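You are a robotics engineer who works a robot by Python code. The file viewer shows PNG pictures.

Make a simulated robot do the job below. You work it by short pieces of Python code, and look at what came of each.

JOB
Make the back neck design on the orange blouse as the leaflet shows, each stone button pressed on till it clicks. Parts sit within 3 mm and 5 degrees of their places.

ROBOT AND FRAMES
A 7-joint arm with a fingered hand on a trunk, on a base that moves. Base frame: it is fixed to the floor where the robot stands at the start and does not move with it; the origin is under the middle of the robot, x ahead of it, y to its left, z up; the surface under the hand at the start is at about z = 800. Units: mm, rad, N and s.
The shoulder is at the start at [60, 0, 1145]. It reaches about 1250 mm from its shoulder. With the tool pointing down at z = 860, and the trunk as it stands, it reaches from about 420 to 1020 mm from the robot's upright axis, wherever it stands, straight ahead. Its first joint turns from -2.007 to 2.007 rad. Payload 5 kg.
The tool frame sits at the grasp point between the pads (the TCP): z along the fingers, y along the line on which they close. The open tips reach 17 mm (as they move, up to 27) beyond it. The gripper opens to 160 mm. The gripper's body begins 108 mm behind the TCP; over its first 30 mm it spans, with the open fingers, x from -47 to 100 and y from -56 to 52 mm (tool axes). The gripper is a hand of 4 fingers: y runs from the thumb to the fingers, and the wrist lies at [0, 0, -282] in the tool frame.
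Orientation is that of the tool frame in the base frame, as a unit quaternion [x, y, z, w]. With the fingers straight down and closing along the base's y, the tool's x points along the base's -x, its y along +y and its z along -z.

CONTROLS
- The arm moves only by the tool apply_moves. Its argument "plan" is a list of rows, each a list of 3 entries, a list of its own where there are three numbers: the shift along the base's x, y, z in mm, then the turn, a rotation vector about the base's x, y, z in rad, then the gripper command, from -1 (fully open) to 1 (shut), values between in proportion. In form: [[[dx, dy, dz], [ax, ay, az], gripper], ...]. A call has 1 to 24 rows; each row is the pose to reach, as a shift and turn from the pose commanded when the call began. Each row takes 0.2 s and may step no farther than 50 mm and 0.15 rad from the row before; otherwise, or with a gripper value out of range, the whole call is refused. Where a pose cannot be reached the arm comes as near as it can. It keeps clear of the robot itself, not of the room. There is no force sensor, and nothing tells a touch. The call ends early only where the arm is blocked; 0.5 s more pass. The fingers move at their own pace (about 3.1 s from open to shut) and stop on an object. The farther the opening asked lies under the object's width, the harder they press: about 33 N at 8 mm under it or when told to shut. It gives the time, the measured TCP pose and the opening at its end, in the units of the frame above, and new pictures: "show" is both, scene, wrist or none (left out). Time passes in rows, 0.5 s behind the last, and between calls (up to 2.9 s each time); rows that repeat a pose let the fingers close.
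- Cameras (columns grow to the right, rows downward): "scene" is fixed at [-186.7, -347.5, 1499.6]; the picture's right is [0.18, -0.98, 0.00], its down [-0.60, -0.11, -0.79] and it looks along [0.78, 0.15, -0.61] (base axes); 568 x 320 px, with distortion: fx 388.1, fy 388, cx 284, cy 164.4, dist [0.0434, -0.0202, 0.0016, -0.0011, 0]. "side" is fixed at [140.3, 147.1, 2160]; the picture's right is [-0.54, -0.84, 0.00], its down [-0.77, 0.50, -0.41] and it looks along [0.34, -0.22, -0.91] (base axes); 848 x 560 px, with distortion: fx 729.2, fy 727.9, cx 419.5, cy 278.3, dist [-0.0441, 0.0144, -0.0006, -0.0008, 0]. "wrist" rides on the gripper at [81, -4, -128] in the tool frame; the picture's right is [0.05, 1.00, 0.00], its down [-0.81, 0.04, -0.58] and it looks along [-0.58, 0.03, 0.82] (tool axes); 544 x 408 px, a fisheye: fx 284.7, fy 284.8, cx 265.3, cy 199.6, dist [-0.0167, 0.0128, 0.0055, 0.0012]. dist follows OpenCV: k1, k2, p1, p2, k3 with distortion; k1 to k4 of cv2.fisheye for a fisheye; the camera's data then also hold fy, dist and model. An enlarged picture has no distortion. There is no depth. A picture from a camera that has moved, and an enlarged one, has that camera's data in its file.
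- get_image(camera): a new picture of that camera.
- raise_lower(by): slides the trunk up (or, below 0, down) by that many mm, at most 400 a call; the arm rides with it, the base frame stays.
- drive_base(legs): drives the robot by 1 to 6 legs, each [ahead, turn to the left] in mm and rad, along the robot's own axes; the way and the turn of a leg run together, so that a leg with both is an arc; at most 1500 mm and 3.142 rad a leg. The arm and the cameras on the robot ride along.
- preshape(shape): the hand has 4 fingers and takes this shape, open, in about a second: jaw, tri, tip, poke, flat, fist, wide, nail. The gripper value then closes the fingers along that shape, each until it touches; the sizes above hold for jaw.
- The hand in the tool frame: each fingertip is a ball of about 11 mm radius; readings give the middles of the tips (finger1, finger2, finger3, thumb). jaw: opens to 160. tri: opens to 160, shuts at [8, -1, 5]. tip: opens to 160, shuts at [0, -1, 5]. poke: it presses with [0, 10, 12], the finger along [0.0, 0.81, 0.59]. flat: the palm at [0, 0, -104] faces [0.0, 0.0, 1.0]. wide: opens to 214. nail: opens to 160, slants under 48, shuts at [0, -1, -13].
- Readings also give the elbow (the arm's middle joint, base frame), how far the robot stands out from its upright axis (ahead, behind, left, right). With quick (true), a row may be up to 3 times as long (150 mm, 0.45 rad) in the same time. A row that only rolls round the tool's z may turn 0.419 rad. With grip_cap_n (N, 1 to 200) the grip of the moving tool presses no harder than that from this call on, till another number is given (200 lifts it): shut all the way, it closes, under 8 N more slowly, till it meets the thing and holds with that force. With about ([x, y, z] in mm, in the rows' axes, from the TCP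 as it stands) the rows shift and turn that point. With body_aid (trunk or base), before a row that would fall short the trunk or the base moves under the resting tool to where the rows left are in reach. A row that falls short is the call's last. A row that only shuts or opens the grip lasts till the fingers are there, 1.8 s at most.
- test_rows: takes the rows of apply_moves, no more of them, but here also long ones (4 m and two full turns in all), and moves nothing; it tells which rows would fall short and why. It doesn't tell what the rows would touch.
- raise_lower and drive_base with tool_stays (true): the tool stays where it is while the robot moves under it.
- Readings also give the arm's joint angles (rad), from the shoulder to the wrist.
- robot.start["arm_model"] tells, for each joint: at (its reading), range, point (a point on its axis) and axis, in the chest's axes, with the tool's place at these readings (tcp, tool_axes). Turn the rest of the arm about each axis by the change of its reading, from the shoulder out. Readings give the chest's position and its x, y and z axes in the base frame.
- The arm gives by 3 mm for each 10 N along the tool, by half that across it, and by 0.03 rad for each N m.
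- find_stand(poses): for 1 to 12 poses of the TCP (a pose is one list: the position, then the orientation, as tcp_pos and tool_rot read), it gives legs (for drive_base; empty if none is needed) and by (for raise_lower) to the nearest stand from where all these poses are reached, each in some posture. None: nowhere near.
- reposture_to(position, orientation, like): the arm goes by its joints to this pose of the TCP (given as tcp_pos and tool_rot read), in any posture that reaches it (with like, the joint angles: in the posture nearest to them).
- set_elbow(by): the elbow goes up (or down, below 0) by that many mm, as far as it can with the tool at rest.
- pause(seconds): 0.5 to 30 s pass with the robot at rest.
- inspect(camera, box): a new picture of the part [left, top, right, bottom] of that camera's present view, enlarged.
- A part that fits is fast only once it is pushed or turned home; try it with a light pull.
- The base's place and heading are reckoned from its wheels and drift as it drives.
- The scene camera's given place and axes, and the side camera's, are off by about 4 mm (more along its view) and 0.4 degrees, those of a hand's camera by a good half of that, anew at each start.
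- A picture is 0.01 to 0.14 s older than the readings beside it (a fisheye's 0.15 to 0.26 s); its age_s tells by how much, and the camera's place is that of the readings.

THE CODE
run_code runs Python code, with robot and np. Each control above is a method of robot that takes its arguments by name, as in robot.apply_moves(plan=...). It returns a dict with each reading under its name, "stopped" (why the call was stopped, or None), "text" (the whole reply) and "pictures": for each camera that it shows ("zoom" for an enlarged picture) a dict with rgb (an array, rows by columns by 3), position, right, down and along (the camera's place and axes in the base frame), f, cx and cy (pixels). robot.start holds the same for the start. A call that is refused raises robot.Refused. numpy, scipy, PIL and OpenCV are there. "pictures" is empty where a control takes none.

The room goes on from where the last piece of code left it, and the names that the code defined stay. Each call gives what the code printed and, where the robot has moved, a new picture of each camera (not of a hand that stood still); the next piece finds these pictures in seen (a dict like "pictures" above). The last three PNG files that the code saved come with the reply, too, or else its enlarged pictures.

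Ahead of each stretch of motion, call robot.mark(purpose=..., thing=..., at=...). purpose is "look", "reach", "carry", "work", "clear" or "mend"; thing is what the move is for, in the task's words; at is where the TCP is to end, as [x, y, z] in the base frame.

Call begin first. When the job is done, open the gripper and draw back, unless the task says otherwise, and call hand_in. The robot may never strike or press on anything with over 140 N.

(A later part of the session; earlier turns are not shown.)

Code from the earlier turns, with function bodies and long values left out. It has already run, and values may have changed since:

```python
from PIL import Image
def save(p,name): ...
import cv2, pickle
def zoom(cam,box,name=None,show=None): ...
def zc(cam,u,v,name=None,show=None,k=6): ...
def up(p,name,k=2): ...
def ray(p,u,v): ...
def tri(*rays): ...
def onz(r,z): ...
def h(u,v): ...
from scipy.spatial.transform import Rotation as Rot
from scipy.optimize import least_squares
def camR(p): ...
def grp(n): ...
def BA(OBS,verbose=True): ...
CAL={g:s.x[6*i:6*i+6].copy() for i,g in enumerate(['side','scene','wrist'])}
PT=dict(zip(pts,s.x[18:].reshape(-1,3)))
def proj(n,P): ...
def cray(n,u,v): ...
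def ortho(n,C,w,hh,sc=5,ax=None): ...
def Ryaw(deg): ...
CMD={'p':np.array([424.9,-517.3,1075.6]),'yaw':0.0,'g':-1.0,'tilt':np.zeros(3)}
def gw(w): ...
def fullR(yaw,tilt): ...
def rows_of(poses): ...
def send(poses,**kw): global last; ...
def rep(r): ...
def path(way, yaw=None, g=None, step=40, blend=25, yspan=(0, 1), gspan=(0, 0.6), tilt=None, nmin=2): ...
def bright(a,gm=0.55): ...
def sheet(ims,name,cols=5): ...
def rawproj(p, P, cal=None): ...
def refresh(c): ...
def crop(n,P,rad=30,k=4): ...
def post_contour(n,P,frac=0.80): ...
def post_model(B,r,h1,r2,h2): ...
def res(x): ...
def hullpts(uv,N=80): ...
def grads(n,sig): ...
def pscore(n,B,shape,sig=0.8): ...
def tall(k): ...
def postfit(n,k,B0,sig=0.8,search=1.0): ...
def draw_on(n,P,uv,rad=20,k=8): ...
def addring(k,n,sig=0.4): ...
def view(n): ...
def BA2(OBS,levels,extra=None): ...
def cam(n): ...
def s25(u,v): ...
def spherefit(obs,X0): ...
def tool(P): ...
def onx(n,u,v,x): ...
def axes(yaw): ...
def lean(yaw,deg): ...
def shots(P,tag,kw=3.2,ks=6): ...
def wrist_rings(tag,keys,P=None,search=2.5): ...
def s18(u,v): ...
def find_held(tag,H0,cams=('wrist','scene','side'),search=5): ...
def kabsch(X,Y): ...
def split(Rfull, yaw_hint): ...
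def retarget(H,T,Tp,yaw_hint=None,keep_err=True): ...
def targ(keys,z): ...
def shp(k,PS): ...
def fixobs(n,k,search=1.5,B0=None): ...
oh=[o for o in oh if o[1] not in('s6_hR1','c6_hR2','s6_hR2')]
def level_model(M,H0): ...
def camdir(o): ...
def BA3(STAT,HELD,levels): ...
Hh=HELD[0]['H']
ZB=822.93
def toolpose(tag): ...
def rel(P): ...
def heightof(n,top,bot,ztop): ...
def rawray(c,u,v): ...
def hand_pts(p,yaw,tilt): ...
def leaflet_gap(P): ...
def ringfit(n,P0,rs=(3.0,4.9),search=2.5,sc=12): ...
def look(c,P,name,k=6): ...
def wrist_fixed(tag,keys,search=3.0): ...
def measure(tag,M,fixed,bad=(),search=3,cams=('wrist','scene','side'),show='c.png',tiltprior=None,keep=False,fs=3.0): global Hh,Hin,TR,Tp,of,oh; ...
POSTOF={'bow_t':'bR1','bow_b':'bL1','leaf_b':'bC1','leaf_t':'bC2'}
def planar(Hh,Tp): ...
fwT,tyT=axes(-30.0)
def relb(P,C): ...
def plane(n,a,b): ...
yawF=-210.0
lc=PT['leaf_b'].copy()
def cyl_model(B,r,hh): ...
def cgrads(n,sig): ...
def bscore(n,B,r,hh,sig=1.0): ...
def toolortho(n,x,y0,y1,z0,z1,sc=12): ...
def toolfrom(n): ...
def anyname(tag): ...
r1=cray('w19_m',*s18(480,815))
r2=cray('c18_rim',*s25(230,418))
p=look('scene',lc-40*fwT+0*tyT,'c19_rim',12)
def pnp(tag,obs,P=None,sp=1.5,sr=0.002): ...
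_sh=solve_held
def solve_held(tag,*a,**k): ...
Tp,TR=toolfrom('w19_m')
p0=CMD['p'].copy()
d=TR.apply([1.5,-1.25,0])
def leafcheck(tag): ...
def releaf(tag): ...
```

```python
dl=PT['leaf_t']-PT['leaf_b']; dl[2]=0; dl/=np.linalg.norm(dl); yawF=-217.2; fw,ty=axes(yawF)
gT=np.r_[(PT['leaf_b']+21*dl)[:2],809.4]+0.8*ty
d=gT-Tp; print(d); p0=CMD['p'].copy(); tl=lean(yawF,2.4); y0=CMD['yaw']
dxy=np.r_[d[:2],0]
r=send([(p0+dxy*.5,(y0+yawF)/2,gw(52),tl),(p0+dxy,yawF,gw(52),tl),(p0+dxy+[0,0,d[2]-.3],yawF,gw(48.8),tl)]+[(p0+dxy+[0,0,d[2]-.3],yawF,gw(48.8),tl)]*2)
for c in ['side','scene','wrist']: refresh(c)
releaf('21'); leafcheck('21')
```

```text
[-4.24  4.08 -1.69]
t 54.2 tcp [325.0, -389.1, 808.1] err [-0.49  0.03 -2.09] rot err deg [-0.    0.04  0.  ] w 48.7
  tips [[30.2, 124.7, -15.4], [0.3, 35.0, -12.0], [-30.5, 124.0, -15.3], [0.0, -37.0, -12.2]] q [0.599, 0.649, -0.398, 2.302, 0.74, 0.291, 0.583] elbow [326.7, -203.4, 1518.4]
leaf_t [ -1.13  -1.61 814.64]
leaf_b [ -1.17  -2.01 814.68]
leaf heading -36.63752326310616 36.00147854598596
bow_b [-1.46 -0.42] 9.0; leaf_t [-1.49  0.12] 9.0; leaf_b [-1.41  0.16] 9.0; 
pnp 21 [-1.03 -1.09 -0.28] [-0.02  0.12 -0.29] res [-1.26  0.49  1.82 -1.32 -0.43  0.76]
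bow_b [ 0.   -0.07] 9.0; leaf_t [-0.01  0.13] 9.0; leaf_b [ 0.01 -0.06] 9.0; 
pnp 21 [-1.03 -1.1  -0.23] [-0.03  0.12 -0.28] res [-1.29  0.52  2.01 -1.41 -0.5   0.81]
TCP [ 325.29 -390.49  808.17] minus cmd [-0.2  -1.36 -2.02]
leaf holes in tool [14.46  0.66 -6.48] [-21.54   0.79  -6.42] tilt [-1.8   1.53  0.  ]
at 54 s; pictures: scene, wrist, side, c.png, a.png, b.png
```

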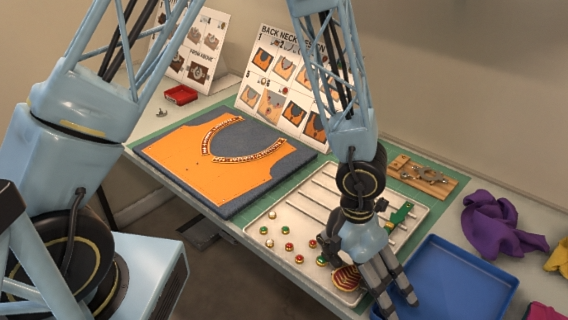

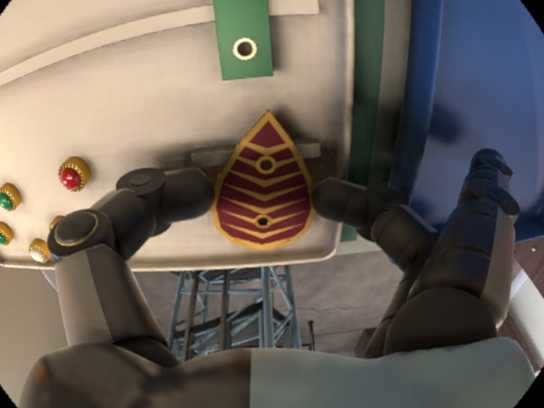

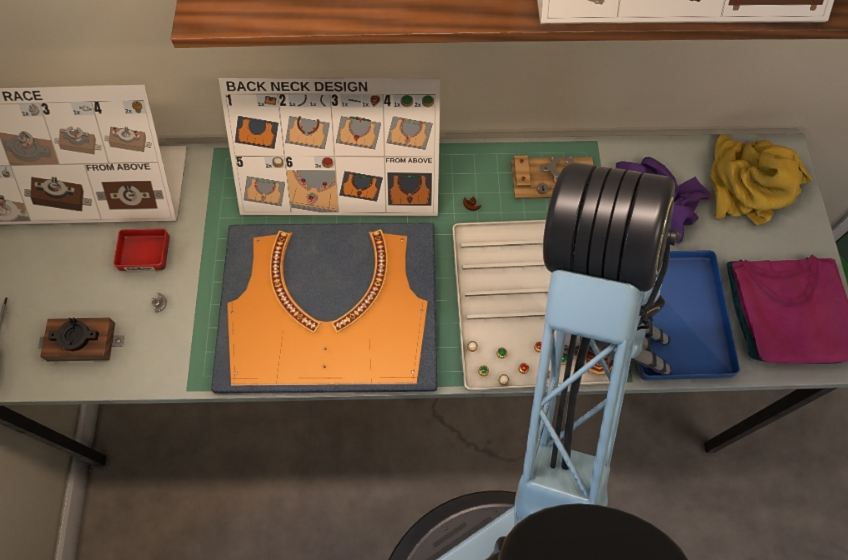

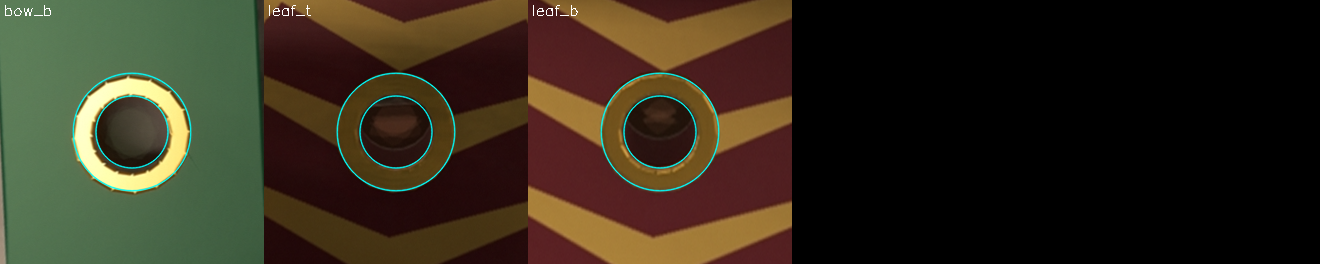

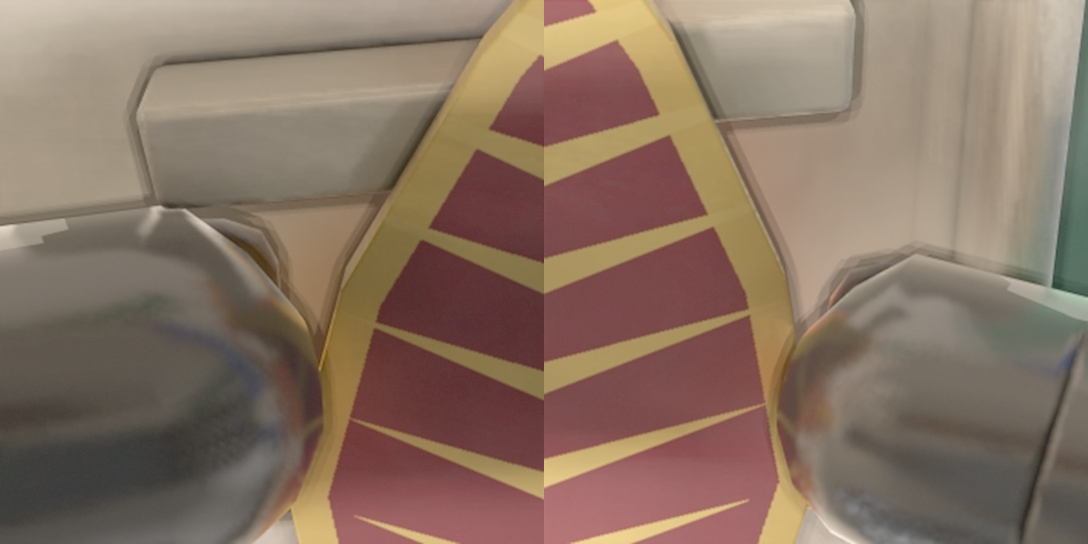

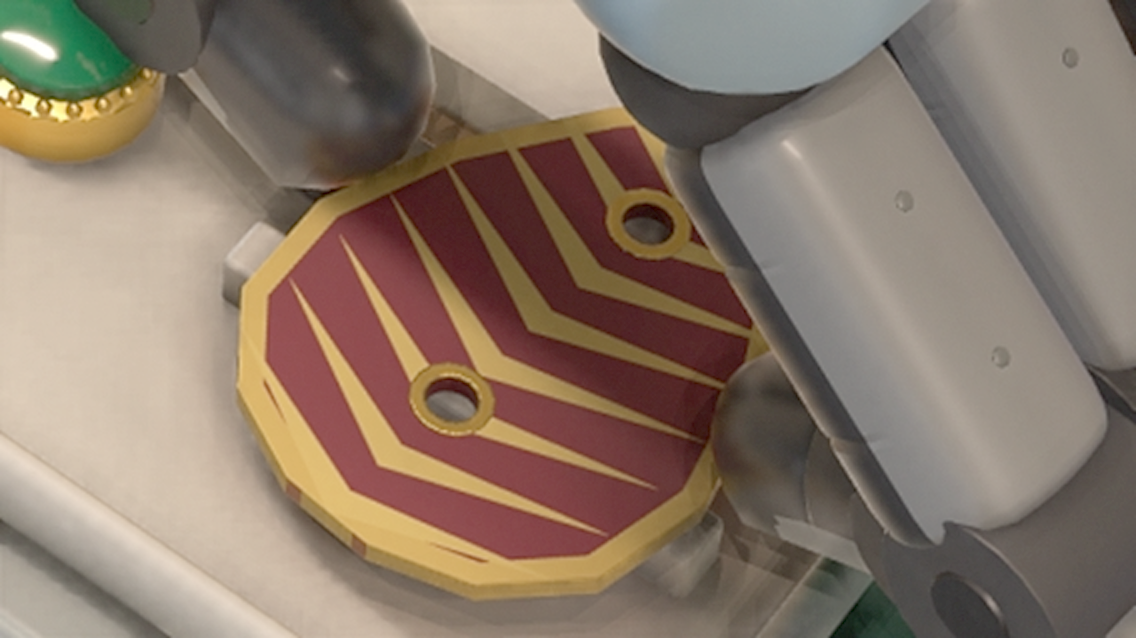

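```python
g2=CMD['p'].copy()
r=send([(g2,yawF,1.0),(g2,yawF,1.0),(g2,yawF,1.0)],grip_cap_n=3)
assert 38<r['grip_width']<50, r['grip_width']
robot.mark(purpose='carry',thing='leaf',at=[598.,63.,826.])
r=send([(g2+[0,0,dz],yawF,1.0) for dz in (3,8,15,23,32,42,50,54,54,54)])
MF={k:PT[k].copy() for k in ['leaf_t','leaf_b']}
Hin={'leaf_t':np.array([14.5,0,-4.5]),'leaf_b':np.array([-21.5,0,-4.5])}
shots(CMD['p'],'22',kw=2.2,ks=5)
```

```text
t 55.7 tcp [325.0, -389.4, 807.9] err [-0.49 -0.27 -2.29] rot err deg [-0.01  0.04 -0.14] w 46.9
  tips [[30.2, 112.3, -5.0], [0.2, 32.9, -12.0], [-30.7, 110.3, -4.6], [0.4, -35.9, -14.4]] q [0.599, 0.651, -0.396, 2.302, 0.74, 0.291, 0.583] elbow [328.3, -200.8, 1517.2]
t 57.8 tcp [326.3, -389.2, 863.3] err [ 0.81 -0.07 -0.89] rot err deg [-0.01  0.04 -0.14] w 41.0
  tips [[29.9, 111.1, -3.5], [0.0, 31.0, -12.5], [-29.2, 111.2, -3.9], [-0.5, -34.1, -13.3]] q [0.475, 0.557, -0.543, 2.309, 0.639, 0.403, 0.677] elbow [313.8, -153.2, 1549.0]
at 58 s; pictures: scene, wrist, side, a.png, b.png
```

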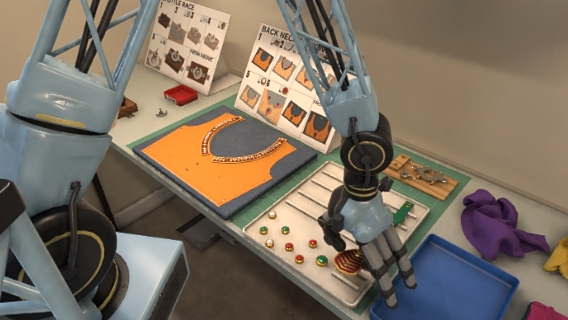

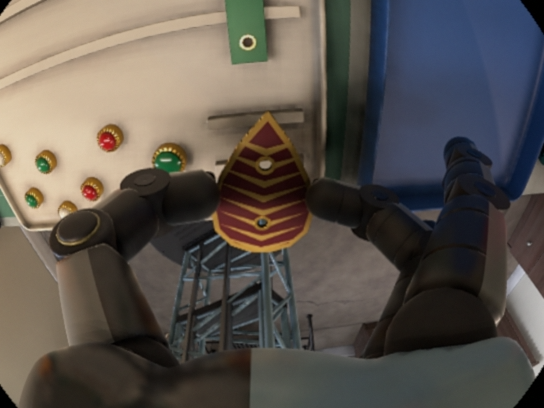

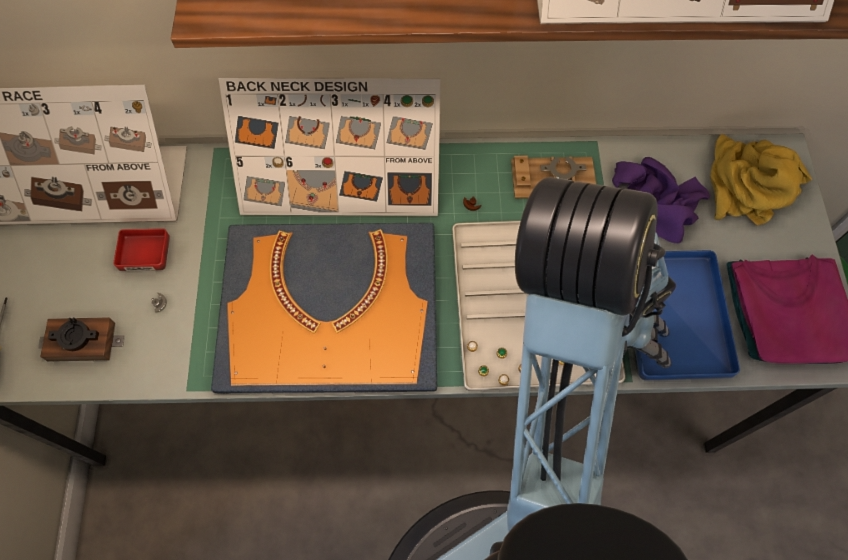

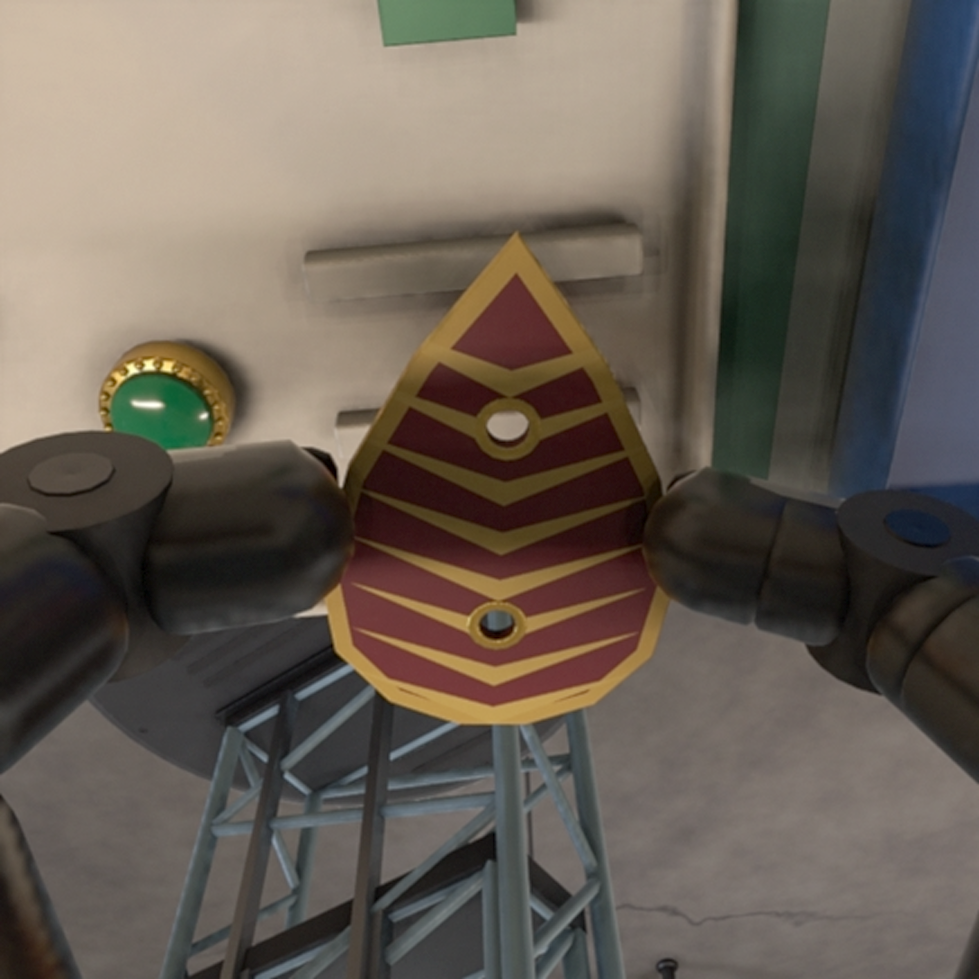

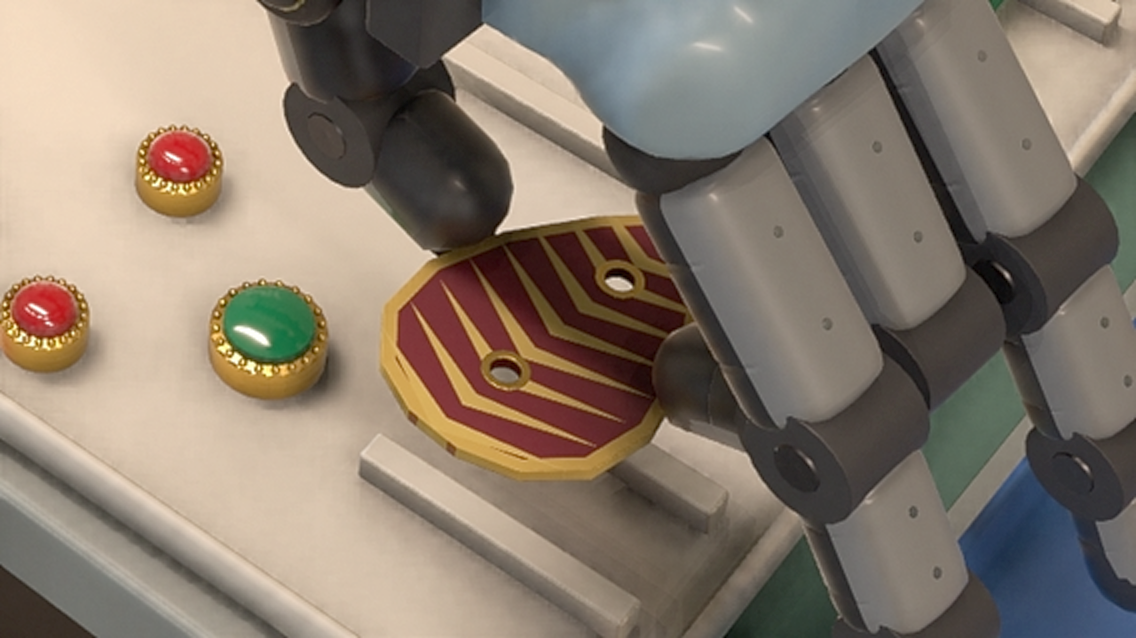

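```python
measure('22',MF,['bow_b'],cams=('wrist','scene'),search=6,tiltprior=0.2)
for k in MF: print(k,tool(tri(*[cray(o[1],o[2],o[3]) for o in oh if o[0]==k])[0]))
```

```text
bow_b [-1.03 -0.76] 9.0; 
pnp 22 [-1.15 -0.3  -0.26] [ 0.01 -0.02 -0.01] res [-0.04 -0.01]
bow_b [0. 0.] 9.0; 
pnp 22 [-1.15 -0.3  -0.26] [ 0.01 -0.02 -0.01] res [-0.04 -0.01]
TCP true-read [ 0.89  0.41 -0.04] rot [ 0.15 -0.03  0.16] part rot deg [1.81 2.39 0.26] sd [0.32 0.1  0.4 ] [9.19 6.97 0.33] 
 res [ 0.3  -0.5  -0.3  -0.94  0.09  0.35 -0.82  0.63 -0.62  0.25]
leaf_t [ 336.42 -398.25  865.63] to post [-248.67 -469.33   42.72] in tool [13.18  0.28 -4.77]
leaf_b [ 307.72 -376.6   867.52] to post [-307.77 -428.48   44.59] in tool [-22.77   0.42  -6.65]
TCP [ 325.96 -390.23  860.85] minus cmd [ 0.47 -1.1  -3.34]
leaf_t [13.13  0.32 -4.69]
leaf_b [-22.67   0.44  -6.73]
at 58 s; pictures: c.png
```

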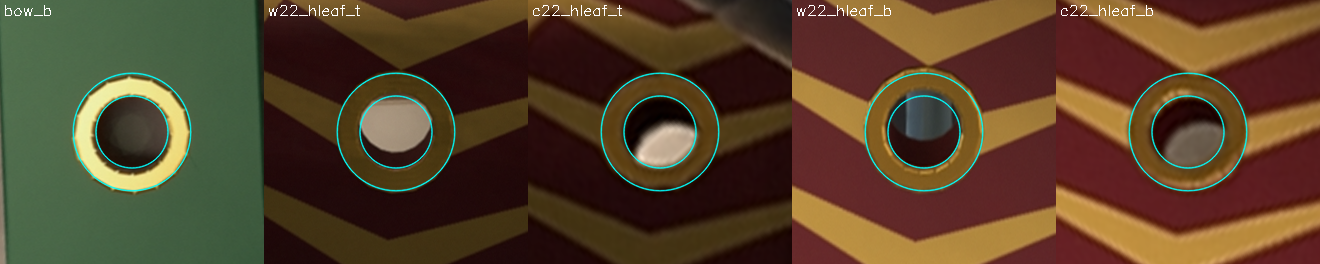

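```python
def rows_of(poses):
    Rc=fullR(CMD['yaw'],CMD['tilt']); rows=[]; prev=np.zeros(3)
    for q in poses:
        p,y,g=q[:3]; t=q[3] if len(q)>3 else CMD['tilt']
        v=(fullR(y,t)*Rc.inv()).as_rotvec(); a=np.linalg.norm(v)
        if a>2:
            alt=v*(a-2*np.pi)/a
            if np.linalg.norm(alt-prev)<np.linalg.norm(v-prev): v=alt
        prev=v
        rows.append([[float(a) for a in np.array(p)-CMD['p']],[float(a) for a in v],float(g)])
    return rows
Hin={k:tool(v) for k,v in Hh.items()}
T={k:np.r_[PT[POSTOF[k]][:2],ZB+17] for k in MF}
p,y,tl,_=retarget(Hh,T,Tp,yaw_hint=-33,keep_err=False); p=p+[0,0,1.8]; print(p,y,np.degrees(tl))
def path_n(way,n,yaw,tilt,g=None,blend=40,yfrac=None):
    P=path(way,yaw=CMD['yaw'],blend=blend,step=1000,nmin=n,g=g)
    v=np.minimum(np.minimum(np.arange(1,n+1),np.arange(n,0,-1))/1.7,1) if yfrac is None else yfrac; f=np.cumsum(v)/v.sum()
    return [(P[i][0],CMD['yaw']+(yaw-CMD['yaw'])*f[i],P[i][2],CMD['tilt']+(np.array(tilt)-CMD['tilt'])*f[i]) for i in range(n)]
P=path_n([np.r_[(CMD['p'][:2]+p[:2])/2+[15,-10],890],p+[0,0,28],p],24,y,tl)
R_=rows_of(P); print(max(np.linalg.norm((Rot.from_rotvec(R_[i+1][1])*Rot.from_rotvec(R_[i][1]).inv()).as_rotvec()) for i in range(23)),[(round(q[0][2]),round(q[1])) for q in P])
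print(robot.test_rows(plan=R_)['text'])
```

```text
fit resid [0.02, 0.02] move [269.97 454.33 -26.39] turn deg [  -3.77    2.61 -175.19]
[595.93  64.11 836.27] -32.51419137290538 [3.62 1.24 0.  ]
0.13919225551962372 [(865, -213), (867, -205), (869, -197), (871, -189), (874, -181), (876, -173), (879, -165), (881, -157), (884, -149), (886, -141), (888, -133), (888, -125), (887, -117), (884, -109), (882, -101), (879, -93), (877, -85), (875, -77), (872, -69), (870, -61), (867, -53), (858, -45), (845, -37), (836, -33)]
every row is in reach
fingertips at the last pose, as now bent (base frame): [[630.0, 173.0, 845.0], [613.0, 89.0, 848.0], [681.0, 141.0, 842.0], [578.0, 34.0, 848.0]]
at 58 s; pictures: scene, wrist, side
```

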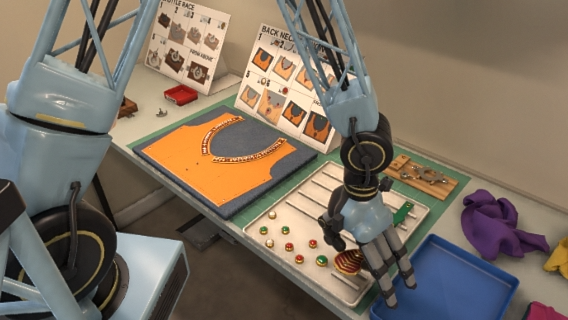

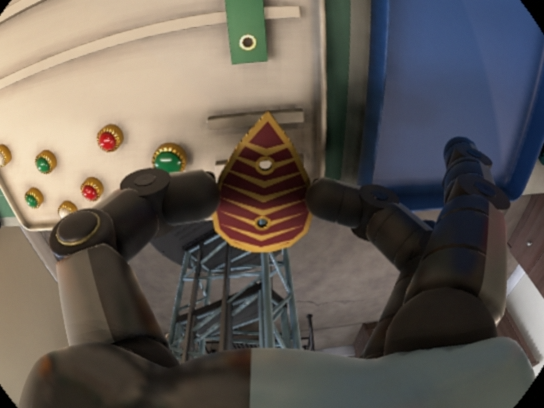

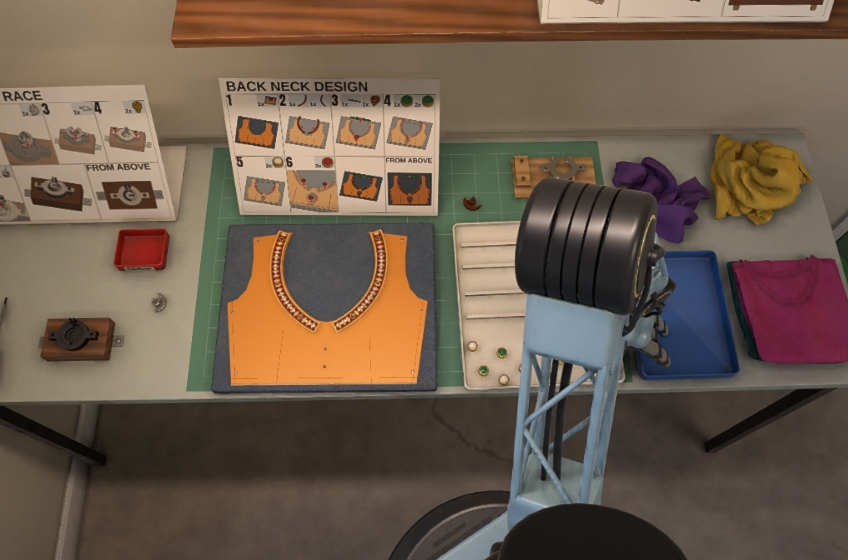

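```python
p=p+[0,0,2]
P=path_n([np.r_[(CMD['p'][:2]+p[:2])/2+[15,-10],890],p+[0,0,26],p],24,y,tl)
r=send(P); last=robot.pause(seconds=0.5); rep(last)
PT.update({'e'+k:PT['b'+k]+[0,0,3.3] for k in ['L1','L2','L3','R1','R2','R3']})
shots(CMD['p'],'23',kw=1.8,ks=5)
measure('23',MF,['bC1','bC2','nBL','nBR','nMR','nTR','nTL'],search=5,tiltprior=0.2)
```

```text
t 63.0 tcp [596.0, 64.1, 837.3] err [ 0.07 -0.01 -0.97] rot err deg [ 0.29 -0.11 -0.05] w 41.0
  tips [[29.9, 111.1, -3.5], [0.0, 31.0, -12.5], [-29.2, 111.2, -3.9], [-0.6, -34.0, -13.7]] q [0.141, 0.637, 0.267, 2.122, -0.215, 0.424, -0.728] elbow [388.0, -36.6, 1526.0]
t 63.5 tcp [595.9, 64.3, 837.2] err [-0.03  0.19 -1.07] rot err deg [ 0.29 -0.11 -0.05] w 41.0
  tips [[29.9, 111.1, -3.5], [0.0, 31.0, -12.5], [-29.2, 111.2, -3.9], [-0.6, -34.0, -13.7]] q [0.141, 0.637, 0.267, 2.122, -0.215, 0.422, -0.728] elbow [388.0, -36.6, 1526.0]
bC1 [1.25 2.04] 0.9; bC2 [ 1.04 -3.  ] 0.6; nBL [2.76 0.68] 4.4; nBR [ 1.43 -0.21] 3.9; nMR [ 1.59 -0.53] 2.3; nTR [-2.01  1.56] 0.1; nTL [-2.35 -0.94] 2.5; 
pnp 23 [-2.46 -2.48 -0.48] [-0.33  0.28 -0.09] res [-1.58  1.11 -2.06 -0.68  1.41 -0.8   9.33  0.37]
bC1 [-1.4   1.32] 0.9; bC2 [ 1.04 -1.31] 0.8; nBL [-0.06  0.15] 4.2; nBR [0.15 0.09] 4.1; nMR [ 0.01 -0.14] 2.3; nTR [-1.61  1.3 ] 0.1; nTL [-0.78 -1.05] 2.6; 
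pnp 23 [-2.33 -2.48 -0.49] [-0.33  0.25 -0.09] res [-1.5   1.09 -1.83 -0.61  1.19 -0.83  9.79  0.33]
TCP true-read [-2.17 -0.62 -0.54] rot [-0.03 -0.37  0.19] part rot deg [-0.23 -0.36 -0.23] sd [0.18 0.11 0.23] [9.68 6.14 0.14] 
 res [  0.68  -0.04   0.72  -0.18   1.83  -0.37  -0.81   0.39   1.1   -0.1  -35.73  33.13  -1.67   0.53  -1.76  -0.7    1.29  -1.02  10.05   0.39]
leaf_t [583.67  69.65 840.05] to post [-1.42 -1.44 17.13] in tool [12.51 -0.13 -3.61]
leaf_b [614.04  50.31 840.31] to post [-1.45 -1.56 17.39] in tool [-23.43  -0.12  -5.7 ]
TCP [594.24  63.32 835.82] minus cmd [-1.69 -0.79 -2.45]
at 63 s; pictures: scene, wrist, side, a.png, b.png, c.png
```

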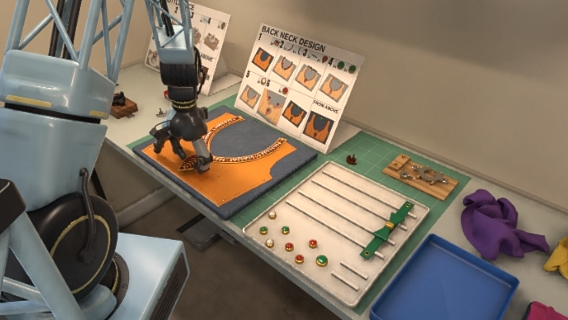

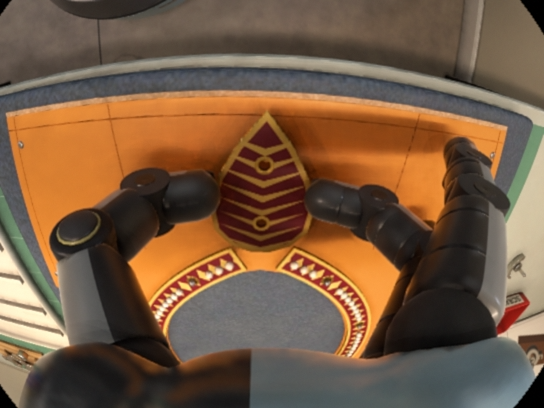

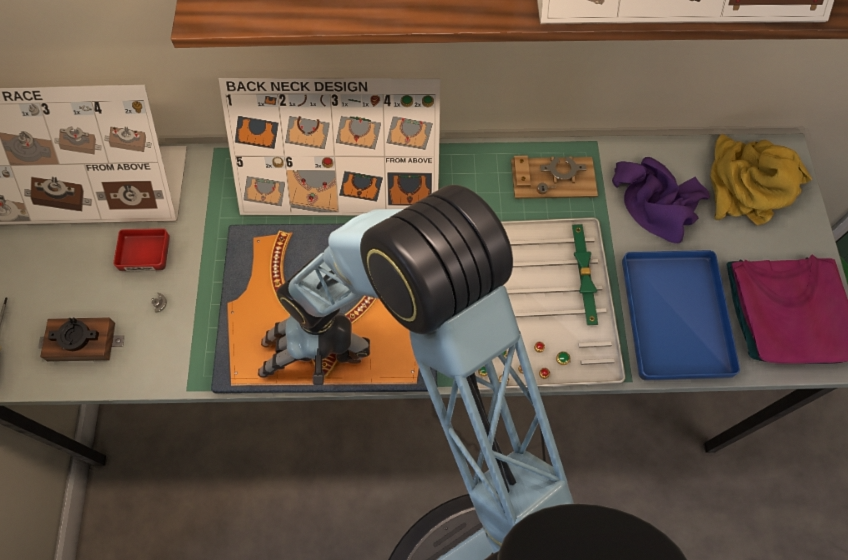

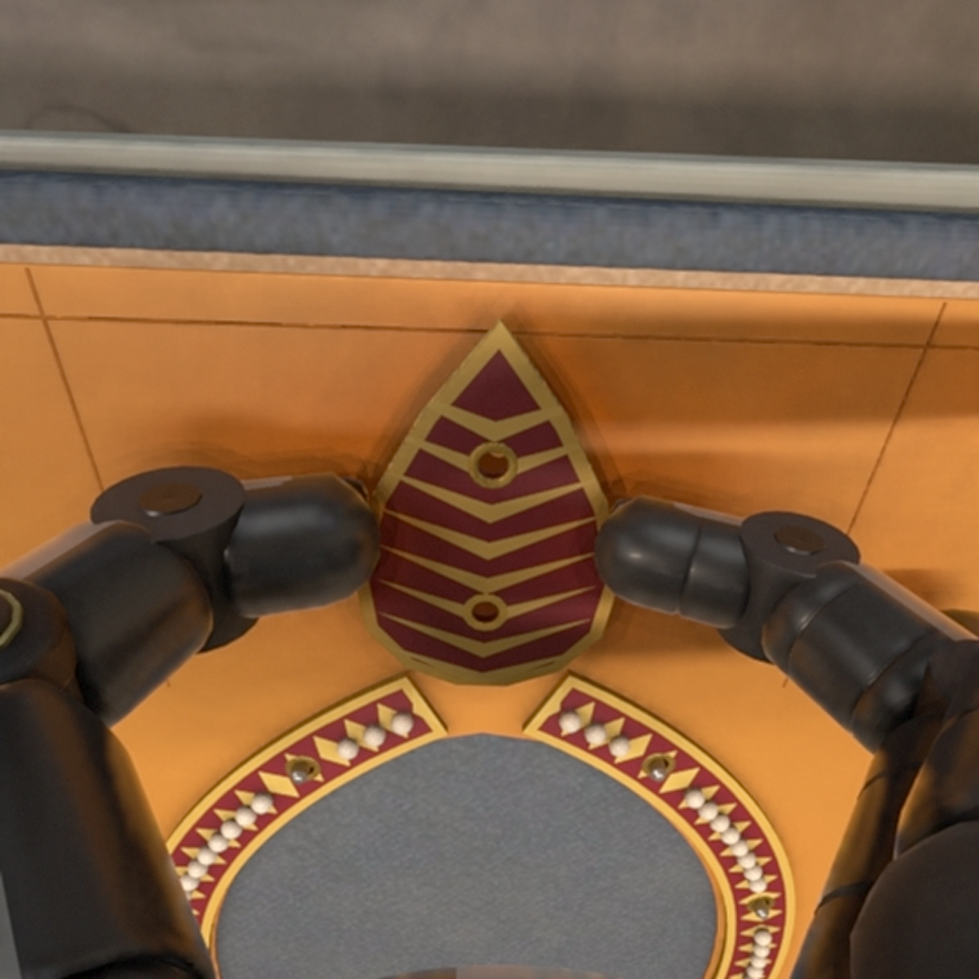

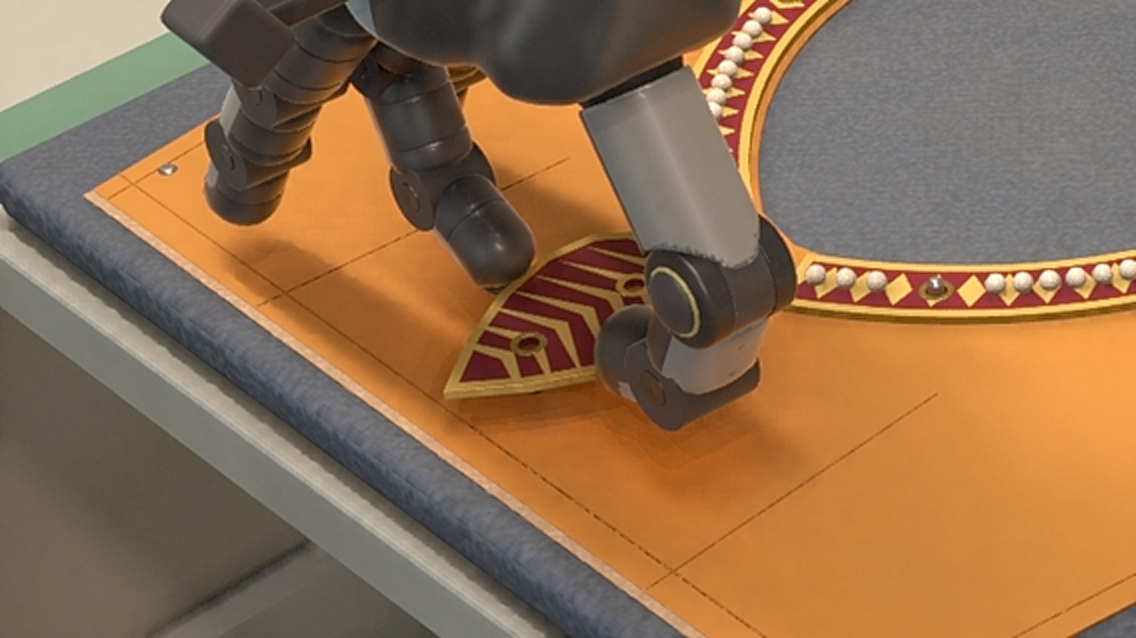

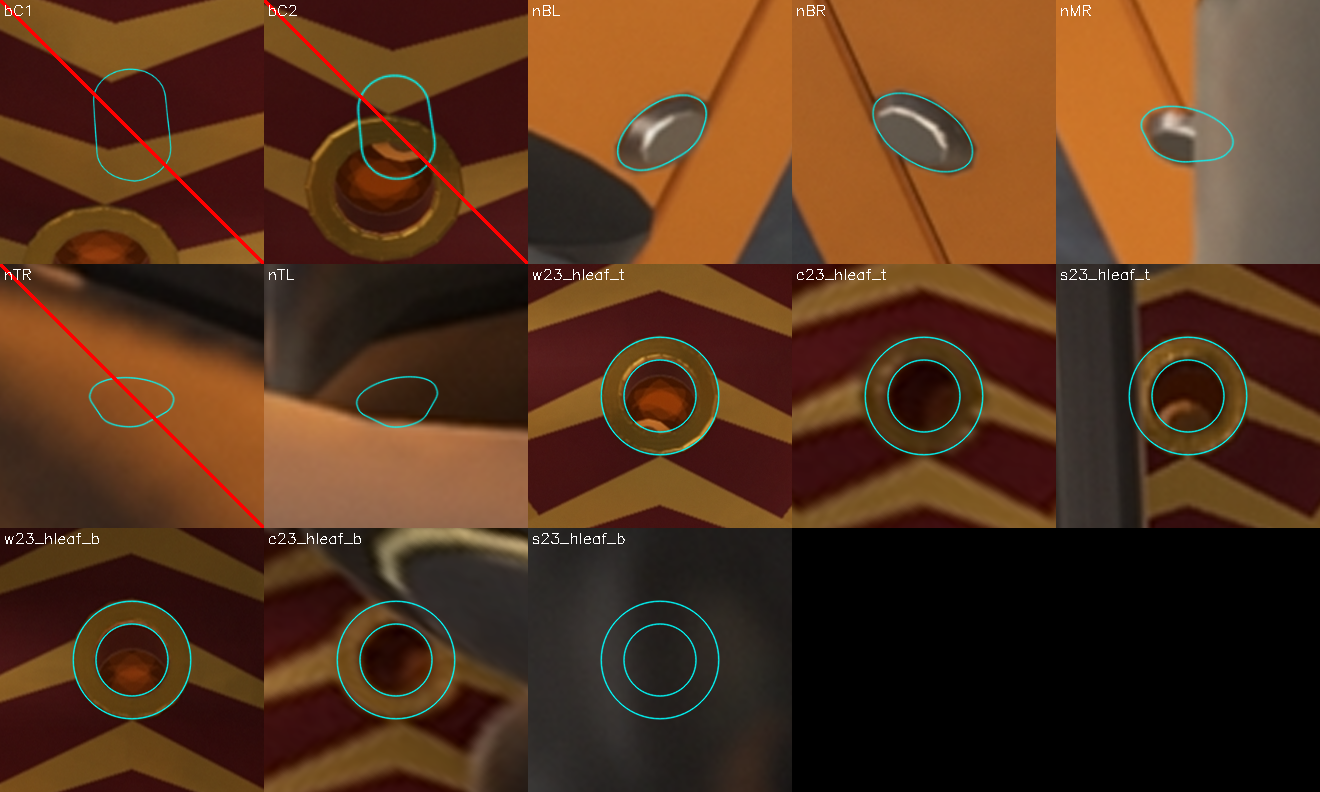

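```python
Hin={k:tool(v) for k,v in Hh.items()}
measure('23',MF,['nBL','nBR'],bad=('sleaf_b',),search=2,tiltprior=0.2)
print('leaf_t by fixed cameras',tri(*[cray(o[1],o[2],o[3]) for o in oh if o[0]=='leaf_t' and o[1][0]!='w'])[0]-PT['bC2'])
```

```text
nBL [2.76 0.69] 4.4; nBR [ 1.43 -0.21] 3.9; 
pnp 23 [-0.93 -1.48 -0.28] [ 0.03 -0.01 -0.1 ] res [-0.02 -0.15 -0.02  0.09]
nBL [ 0.03 -0.  ] 4.4; nBR [0. 0.] 4.0; 
pnp 23 [-0.93 -1.49 -0.28] [ 0.03 -0.01 -0.1 ] res [-0.02 -0.15 -0.02  0.09]
TCP true-read [-1.93 -0.35 -0.66] rot [ 0.02 -0.01  0.12] part rot deg [-0.08 -0.12  0.16] sd [0.17 0.09 0.22] [9.67 6.16 0.12] 
 res [-0.26 -0.44 -0.14 -0.53 -0.45 -0.45  0.14  0.14  0.55  0.27  0.1   0.16  0.07  0.34]
leaf_t [583.89  69.87 839.9 ] to post [-1.2  -1.21 16.98] in tool [12.5  -0.21 -3.52]
leaf_b [614.28  50.57 839.99] to post [-1.21 -1.3  17.06] in tool [-23.44  -0.11  -5.64]
TCP [594.46  63.6  835.69] minus cmd [-1.47 -0.51 -2.58]
leaf_t by fixed cameras [-1.25 -1.24 16.9 ]
at 63 s; pictures: c.png
```

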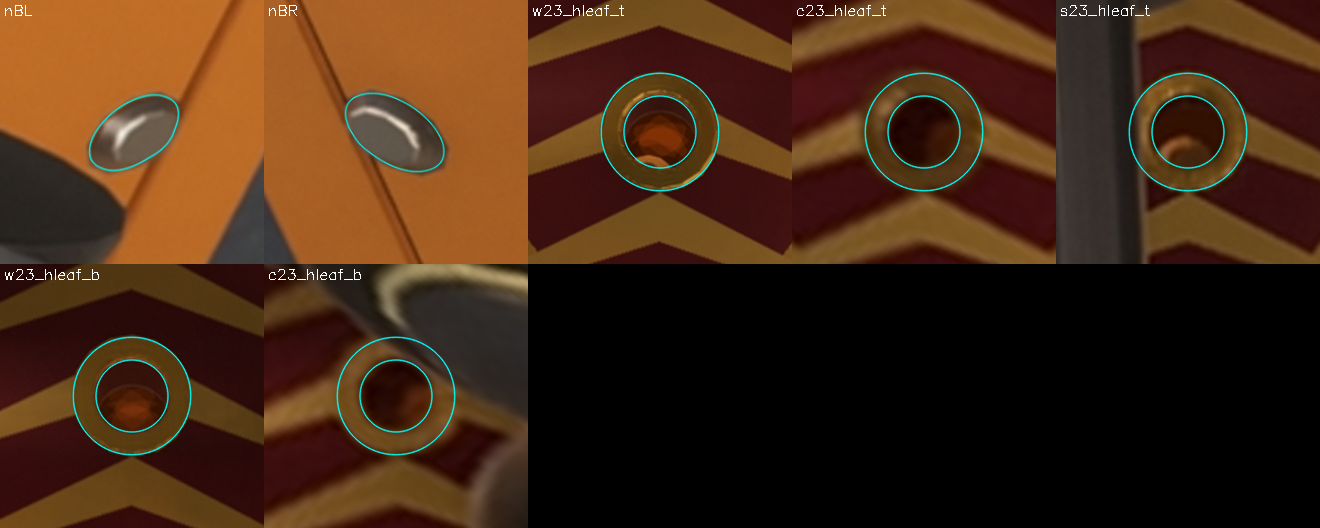

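```python
Hin={k:tool(v) for k,v in Hh.items()}
d,dy=planar(Hh,Tp); p0=CMD['p']+d; y=CMD['yaw']+dy
r=send([(p0+[0,0,dz]-d*f,y-dy*f,1.0) for dz,f in ((-.5,.3),(-1.5,0),(-3,0),(-5,0),(-7,0),(-9,0),(-9.7,0),(-9.7,0),(-9.7,0))])
measure('24',MF,['nBL','nBR'],bad=('sleaf_b',),search=2.5,tiltprior=0.2)
shots(CMD['p'],'24',kw=2.5,ks=6)
```

```text
planar move [1.19 1.24] yaw 0.1385969507618871
t 65.3 tcp [597.3, 65.8, 828.3] err [ 0.18  0.45 -0.27] rot err deg [ 0.28 -0.1  -0.29] w 41.0
  tips [[29.9, 111.1, -3.5], [0.0, 31.0, -12.5], [-29.2, 111.2, -3.9], [0.0, -35.3, -13.5]] q [0.133, 0.654, 0.258, 2.119, -0.22, 0.408, -0.723] elbow [397.4, -37.1, 1514.6]
nBL [-0.79 -1.2 ] 4.6; nBR [0.59 1.98] 4.3; 
pnp 24 [-0.15  0.56 -1.32] [ 0.    0.01 -0.08] res [ 0.02 -0.09 -0.03  0.11]
nBL [ 0.02 -0.03] 4.3; nBR [-0.    0.02] 4.2; 
pnp 24 [-0.14  0.55 -1.33] [ 0.    0.01 -0.08] res [ 0.02 -0.09 -0.03  0.11]
TCP true-read [-0.28  0.07  1.4 ] rot [-0.06  0.02  0.07] part rot deg [-0.11 -0.17  0.07] sd [0.16 0.09 0.22] [9.67 6.15 0.12] 
 res [-0.03 -0.37 -0.01 -0.61  0.06 -0.28  0.11  0.02  0.63 -0.04  0.    0.26 -0.12  0.45]
leaf_t [584.22  70.81 830.71] to post [-0.87 -0.27  7.79] in tool [12.67 -0.16 -3.8 ]
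leaf_b [614.62  51.52 830.83] to post [-0.87 -0.36  7.9 ] in tool [-23.27  -0.01  -5.91]
TCP [594.9   64.41 826.23] minus cmd [-2.22 -0.94 -2.34]
at 65 s; pictures: scene, wrist, side, c.png, a.png, b.png
```

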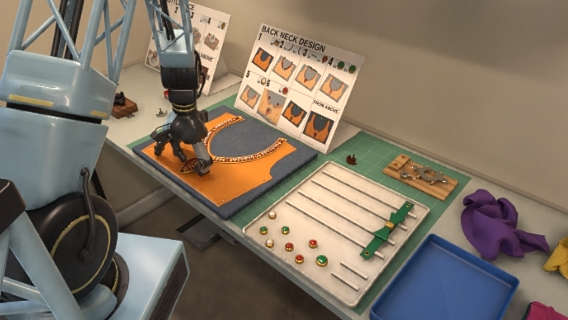

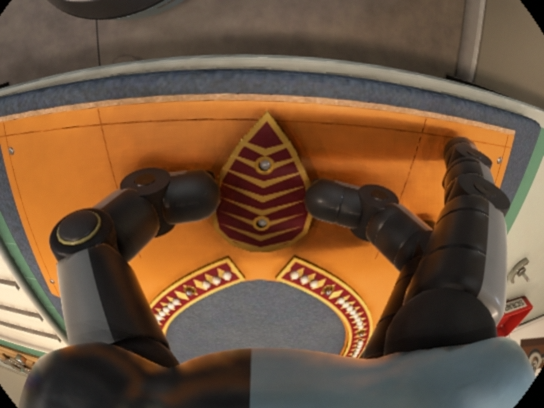

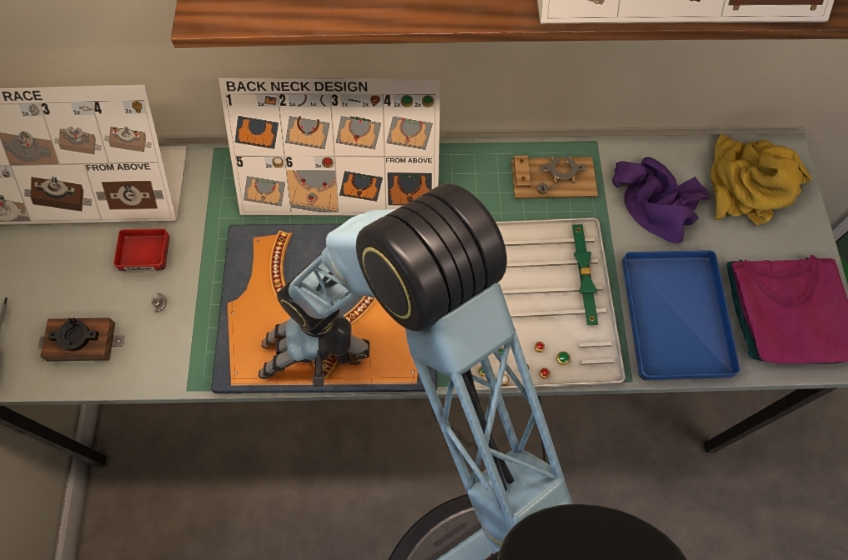

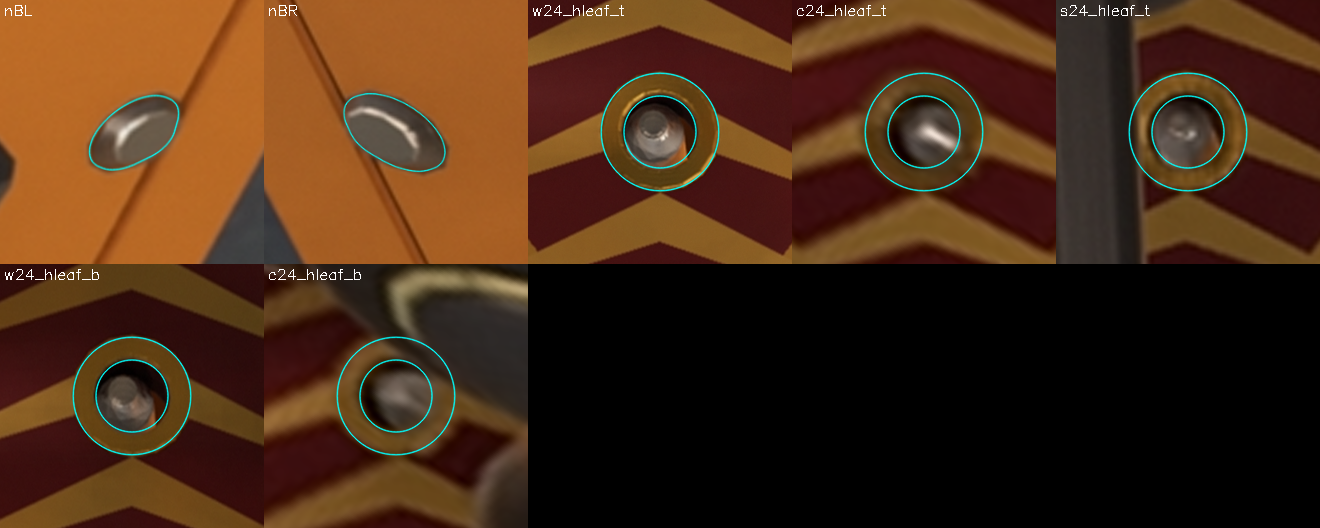

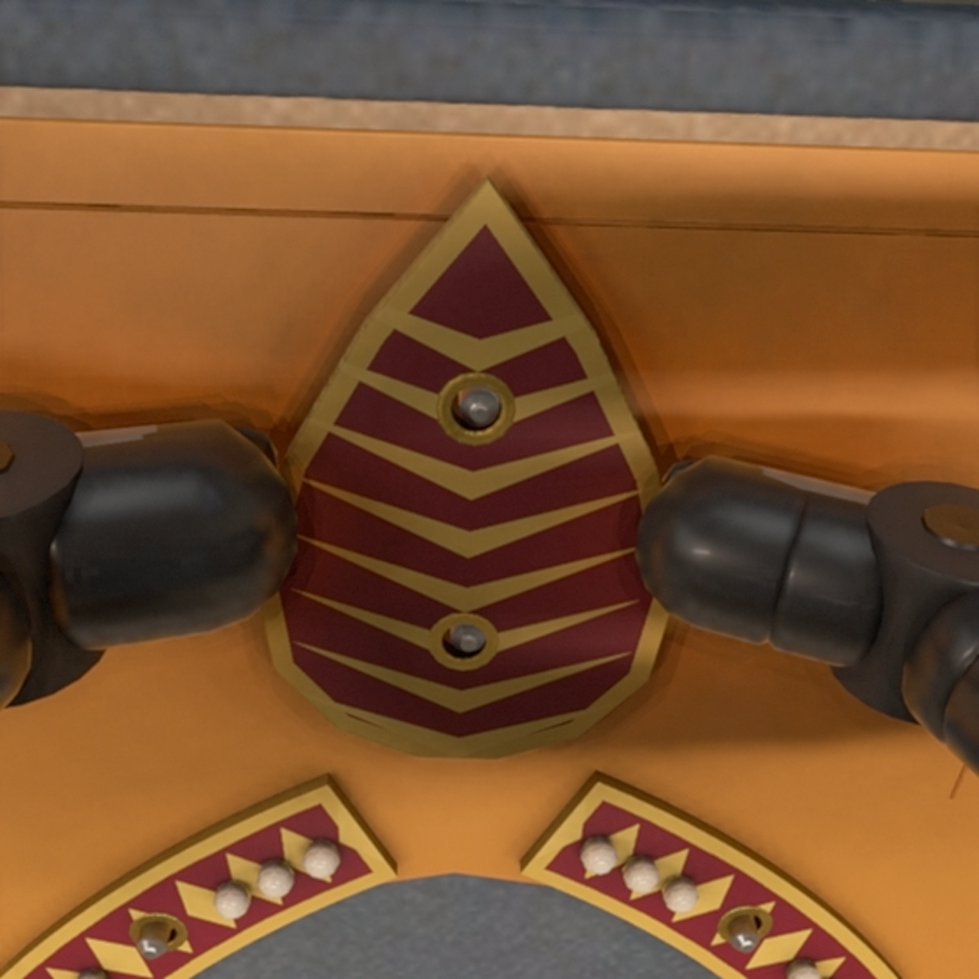

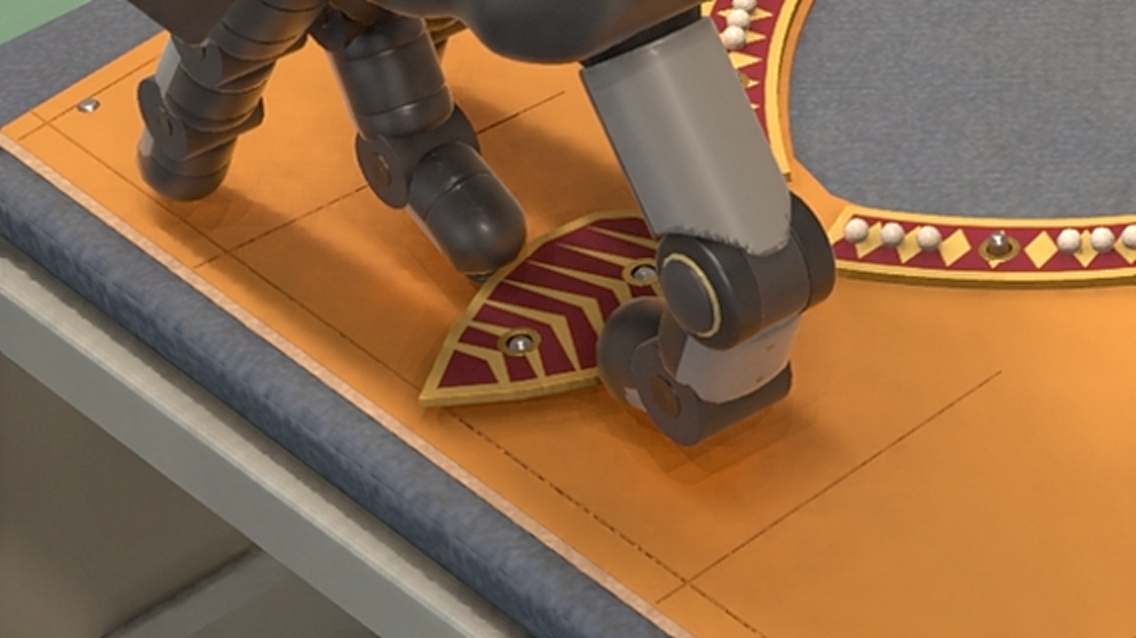

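```python
p0=CMD['p']+[0.6,0.2,-0.8]; y=CMD['yaw']
r=send([(p0,y,1.0)])
robot.mark(purpose='clear',thing='leaf',at=[float(a) for a in p0+[0,0,50]])
r=send([(p0,y,gw(52))]+[(p0+[0,0,dz],y,gw(52)) for dz in (6,17,32,45,52)])
for c in ['side','scene','wrist']: refresh(c)
p=look('scene',PT['bC1'],'c25_m',5); up(p,'a.png')
p=look('wrist',PT['bC1'],'w25_m',2.5); up(p,'b.png',1.5)
```

```text
t 65.8 tcp [598.7, 65.1, 826.3] err [ 0.98 -0.45 -1.47] rot err deg [ 0.28 -0.1  -0.29] w 41.0
  tips [[29.9, 111.1, -3.5], [0.0, 31.0, -12.5], [-29.2, 111.2, -3.9], [0.0, -35.3, -13.5]] q [0.133, 0.658, 0.258, 2.115, -0.222, 0.408, -0.723] elbow [394.1, -36.5, 1511.7]
t 68.3 tcp [597.6, 64.8, 877.9] err [-0.12 -0.75 -1.87] rot err deg [ 0.28 -0.1  -0.29] w 51.4
  tips [[29.9, 123.8, -15.2], [0.3, 35.2, -8.6], [-30.2, 123.1, -12.9], [0.2, -38.7, -10.6]] q [0.169, 0.565, 0.302, 2.122, -0.19, 0.496, -0.744] elbow [359.2, -38.7, 1544.5]
at 68 s; pictures: scene, wrist, side, a.png, b.png
```

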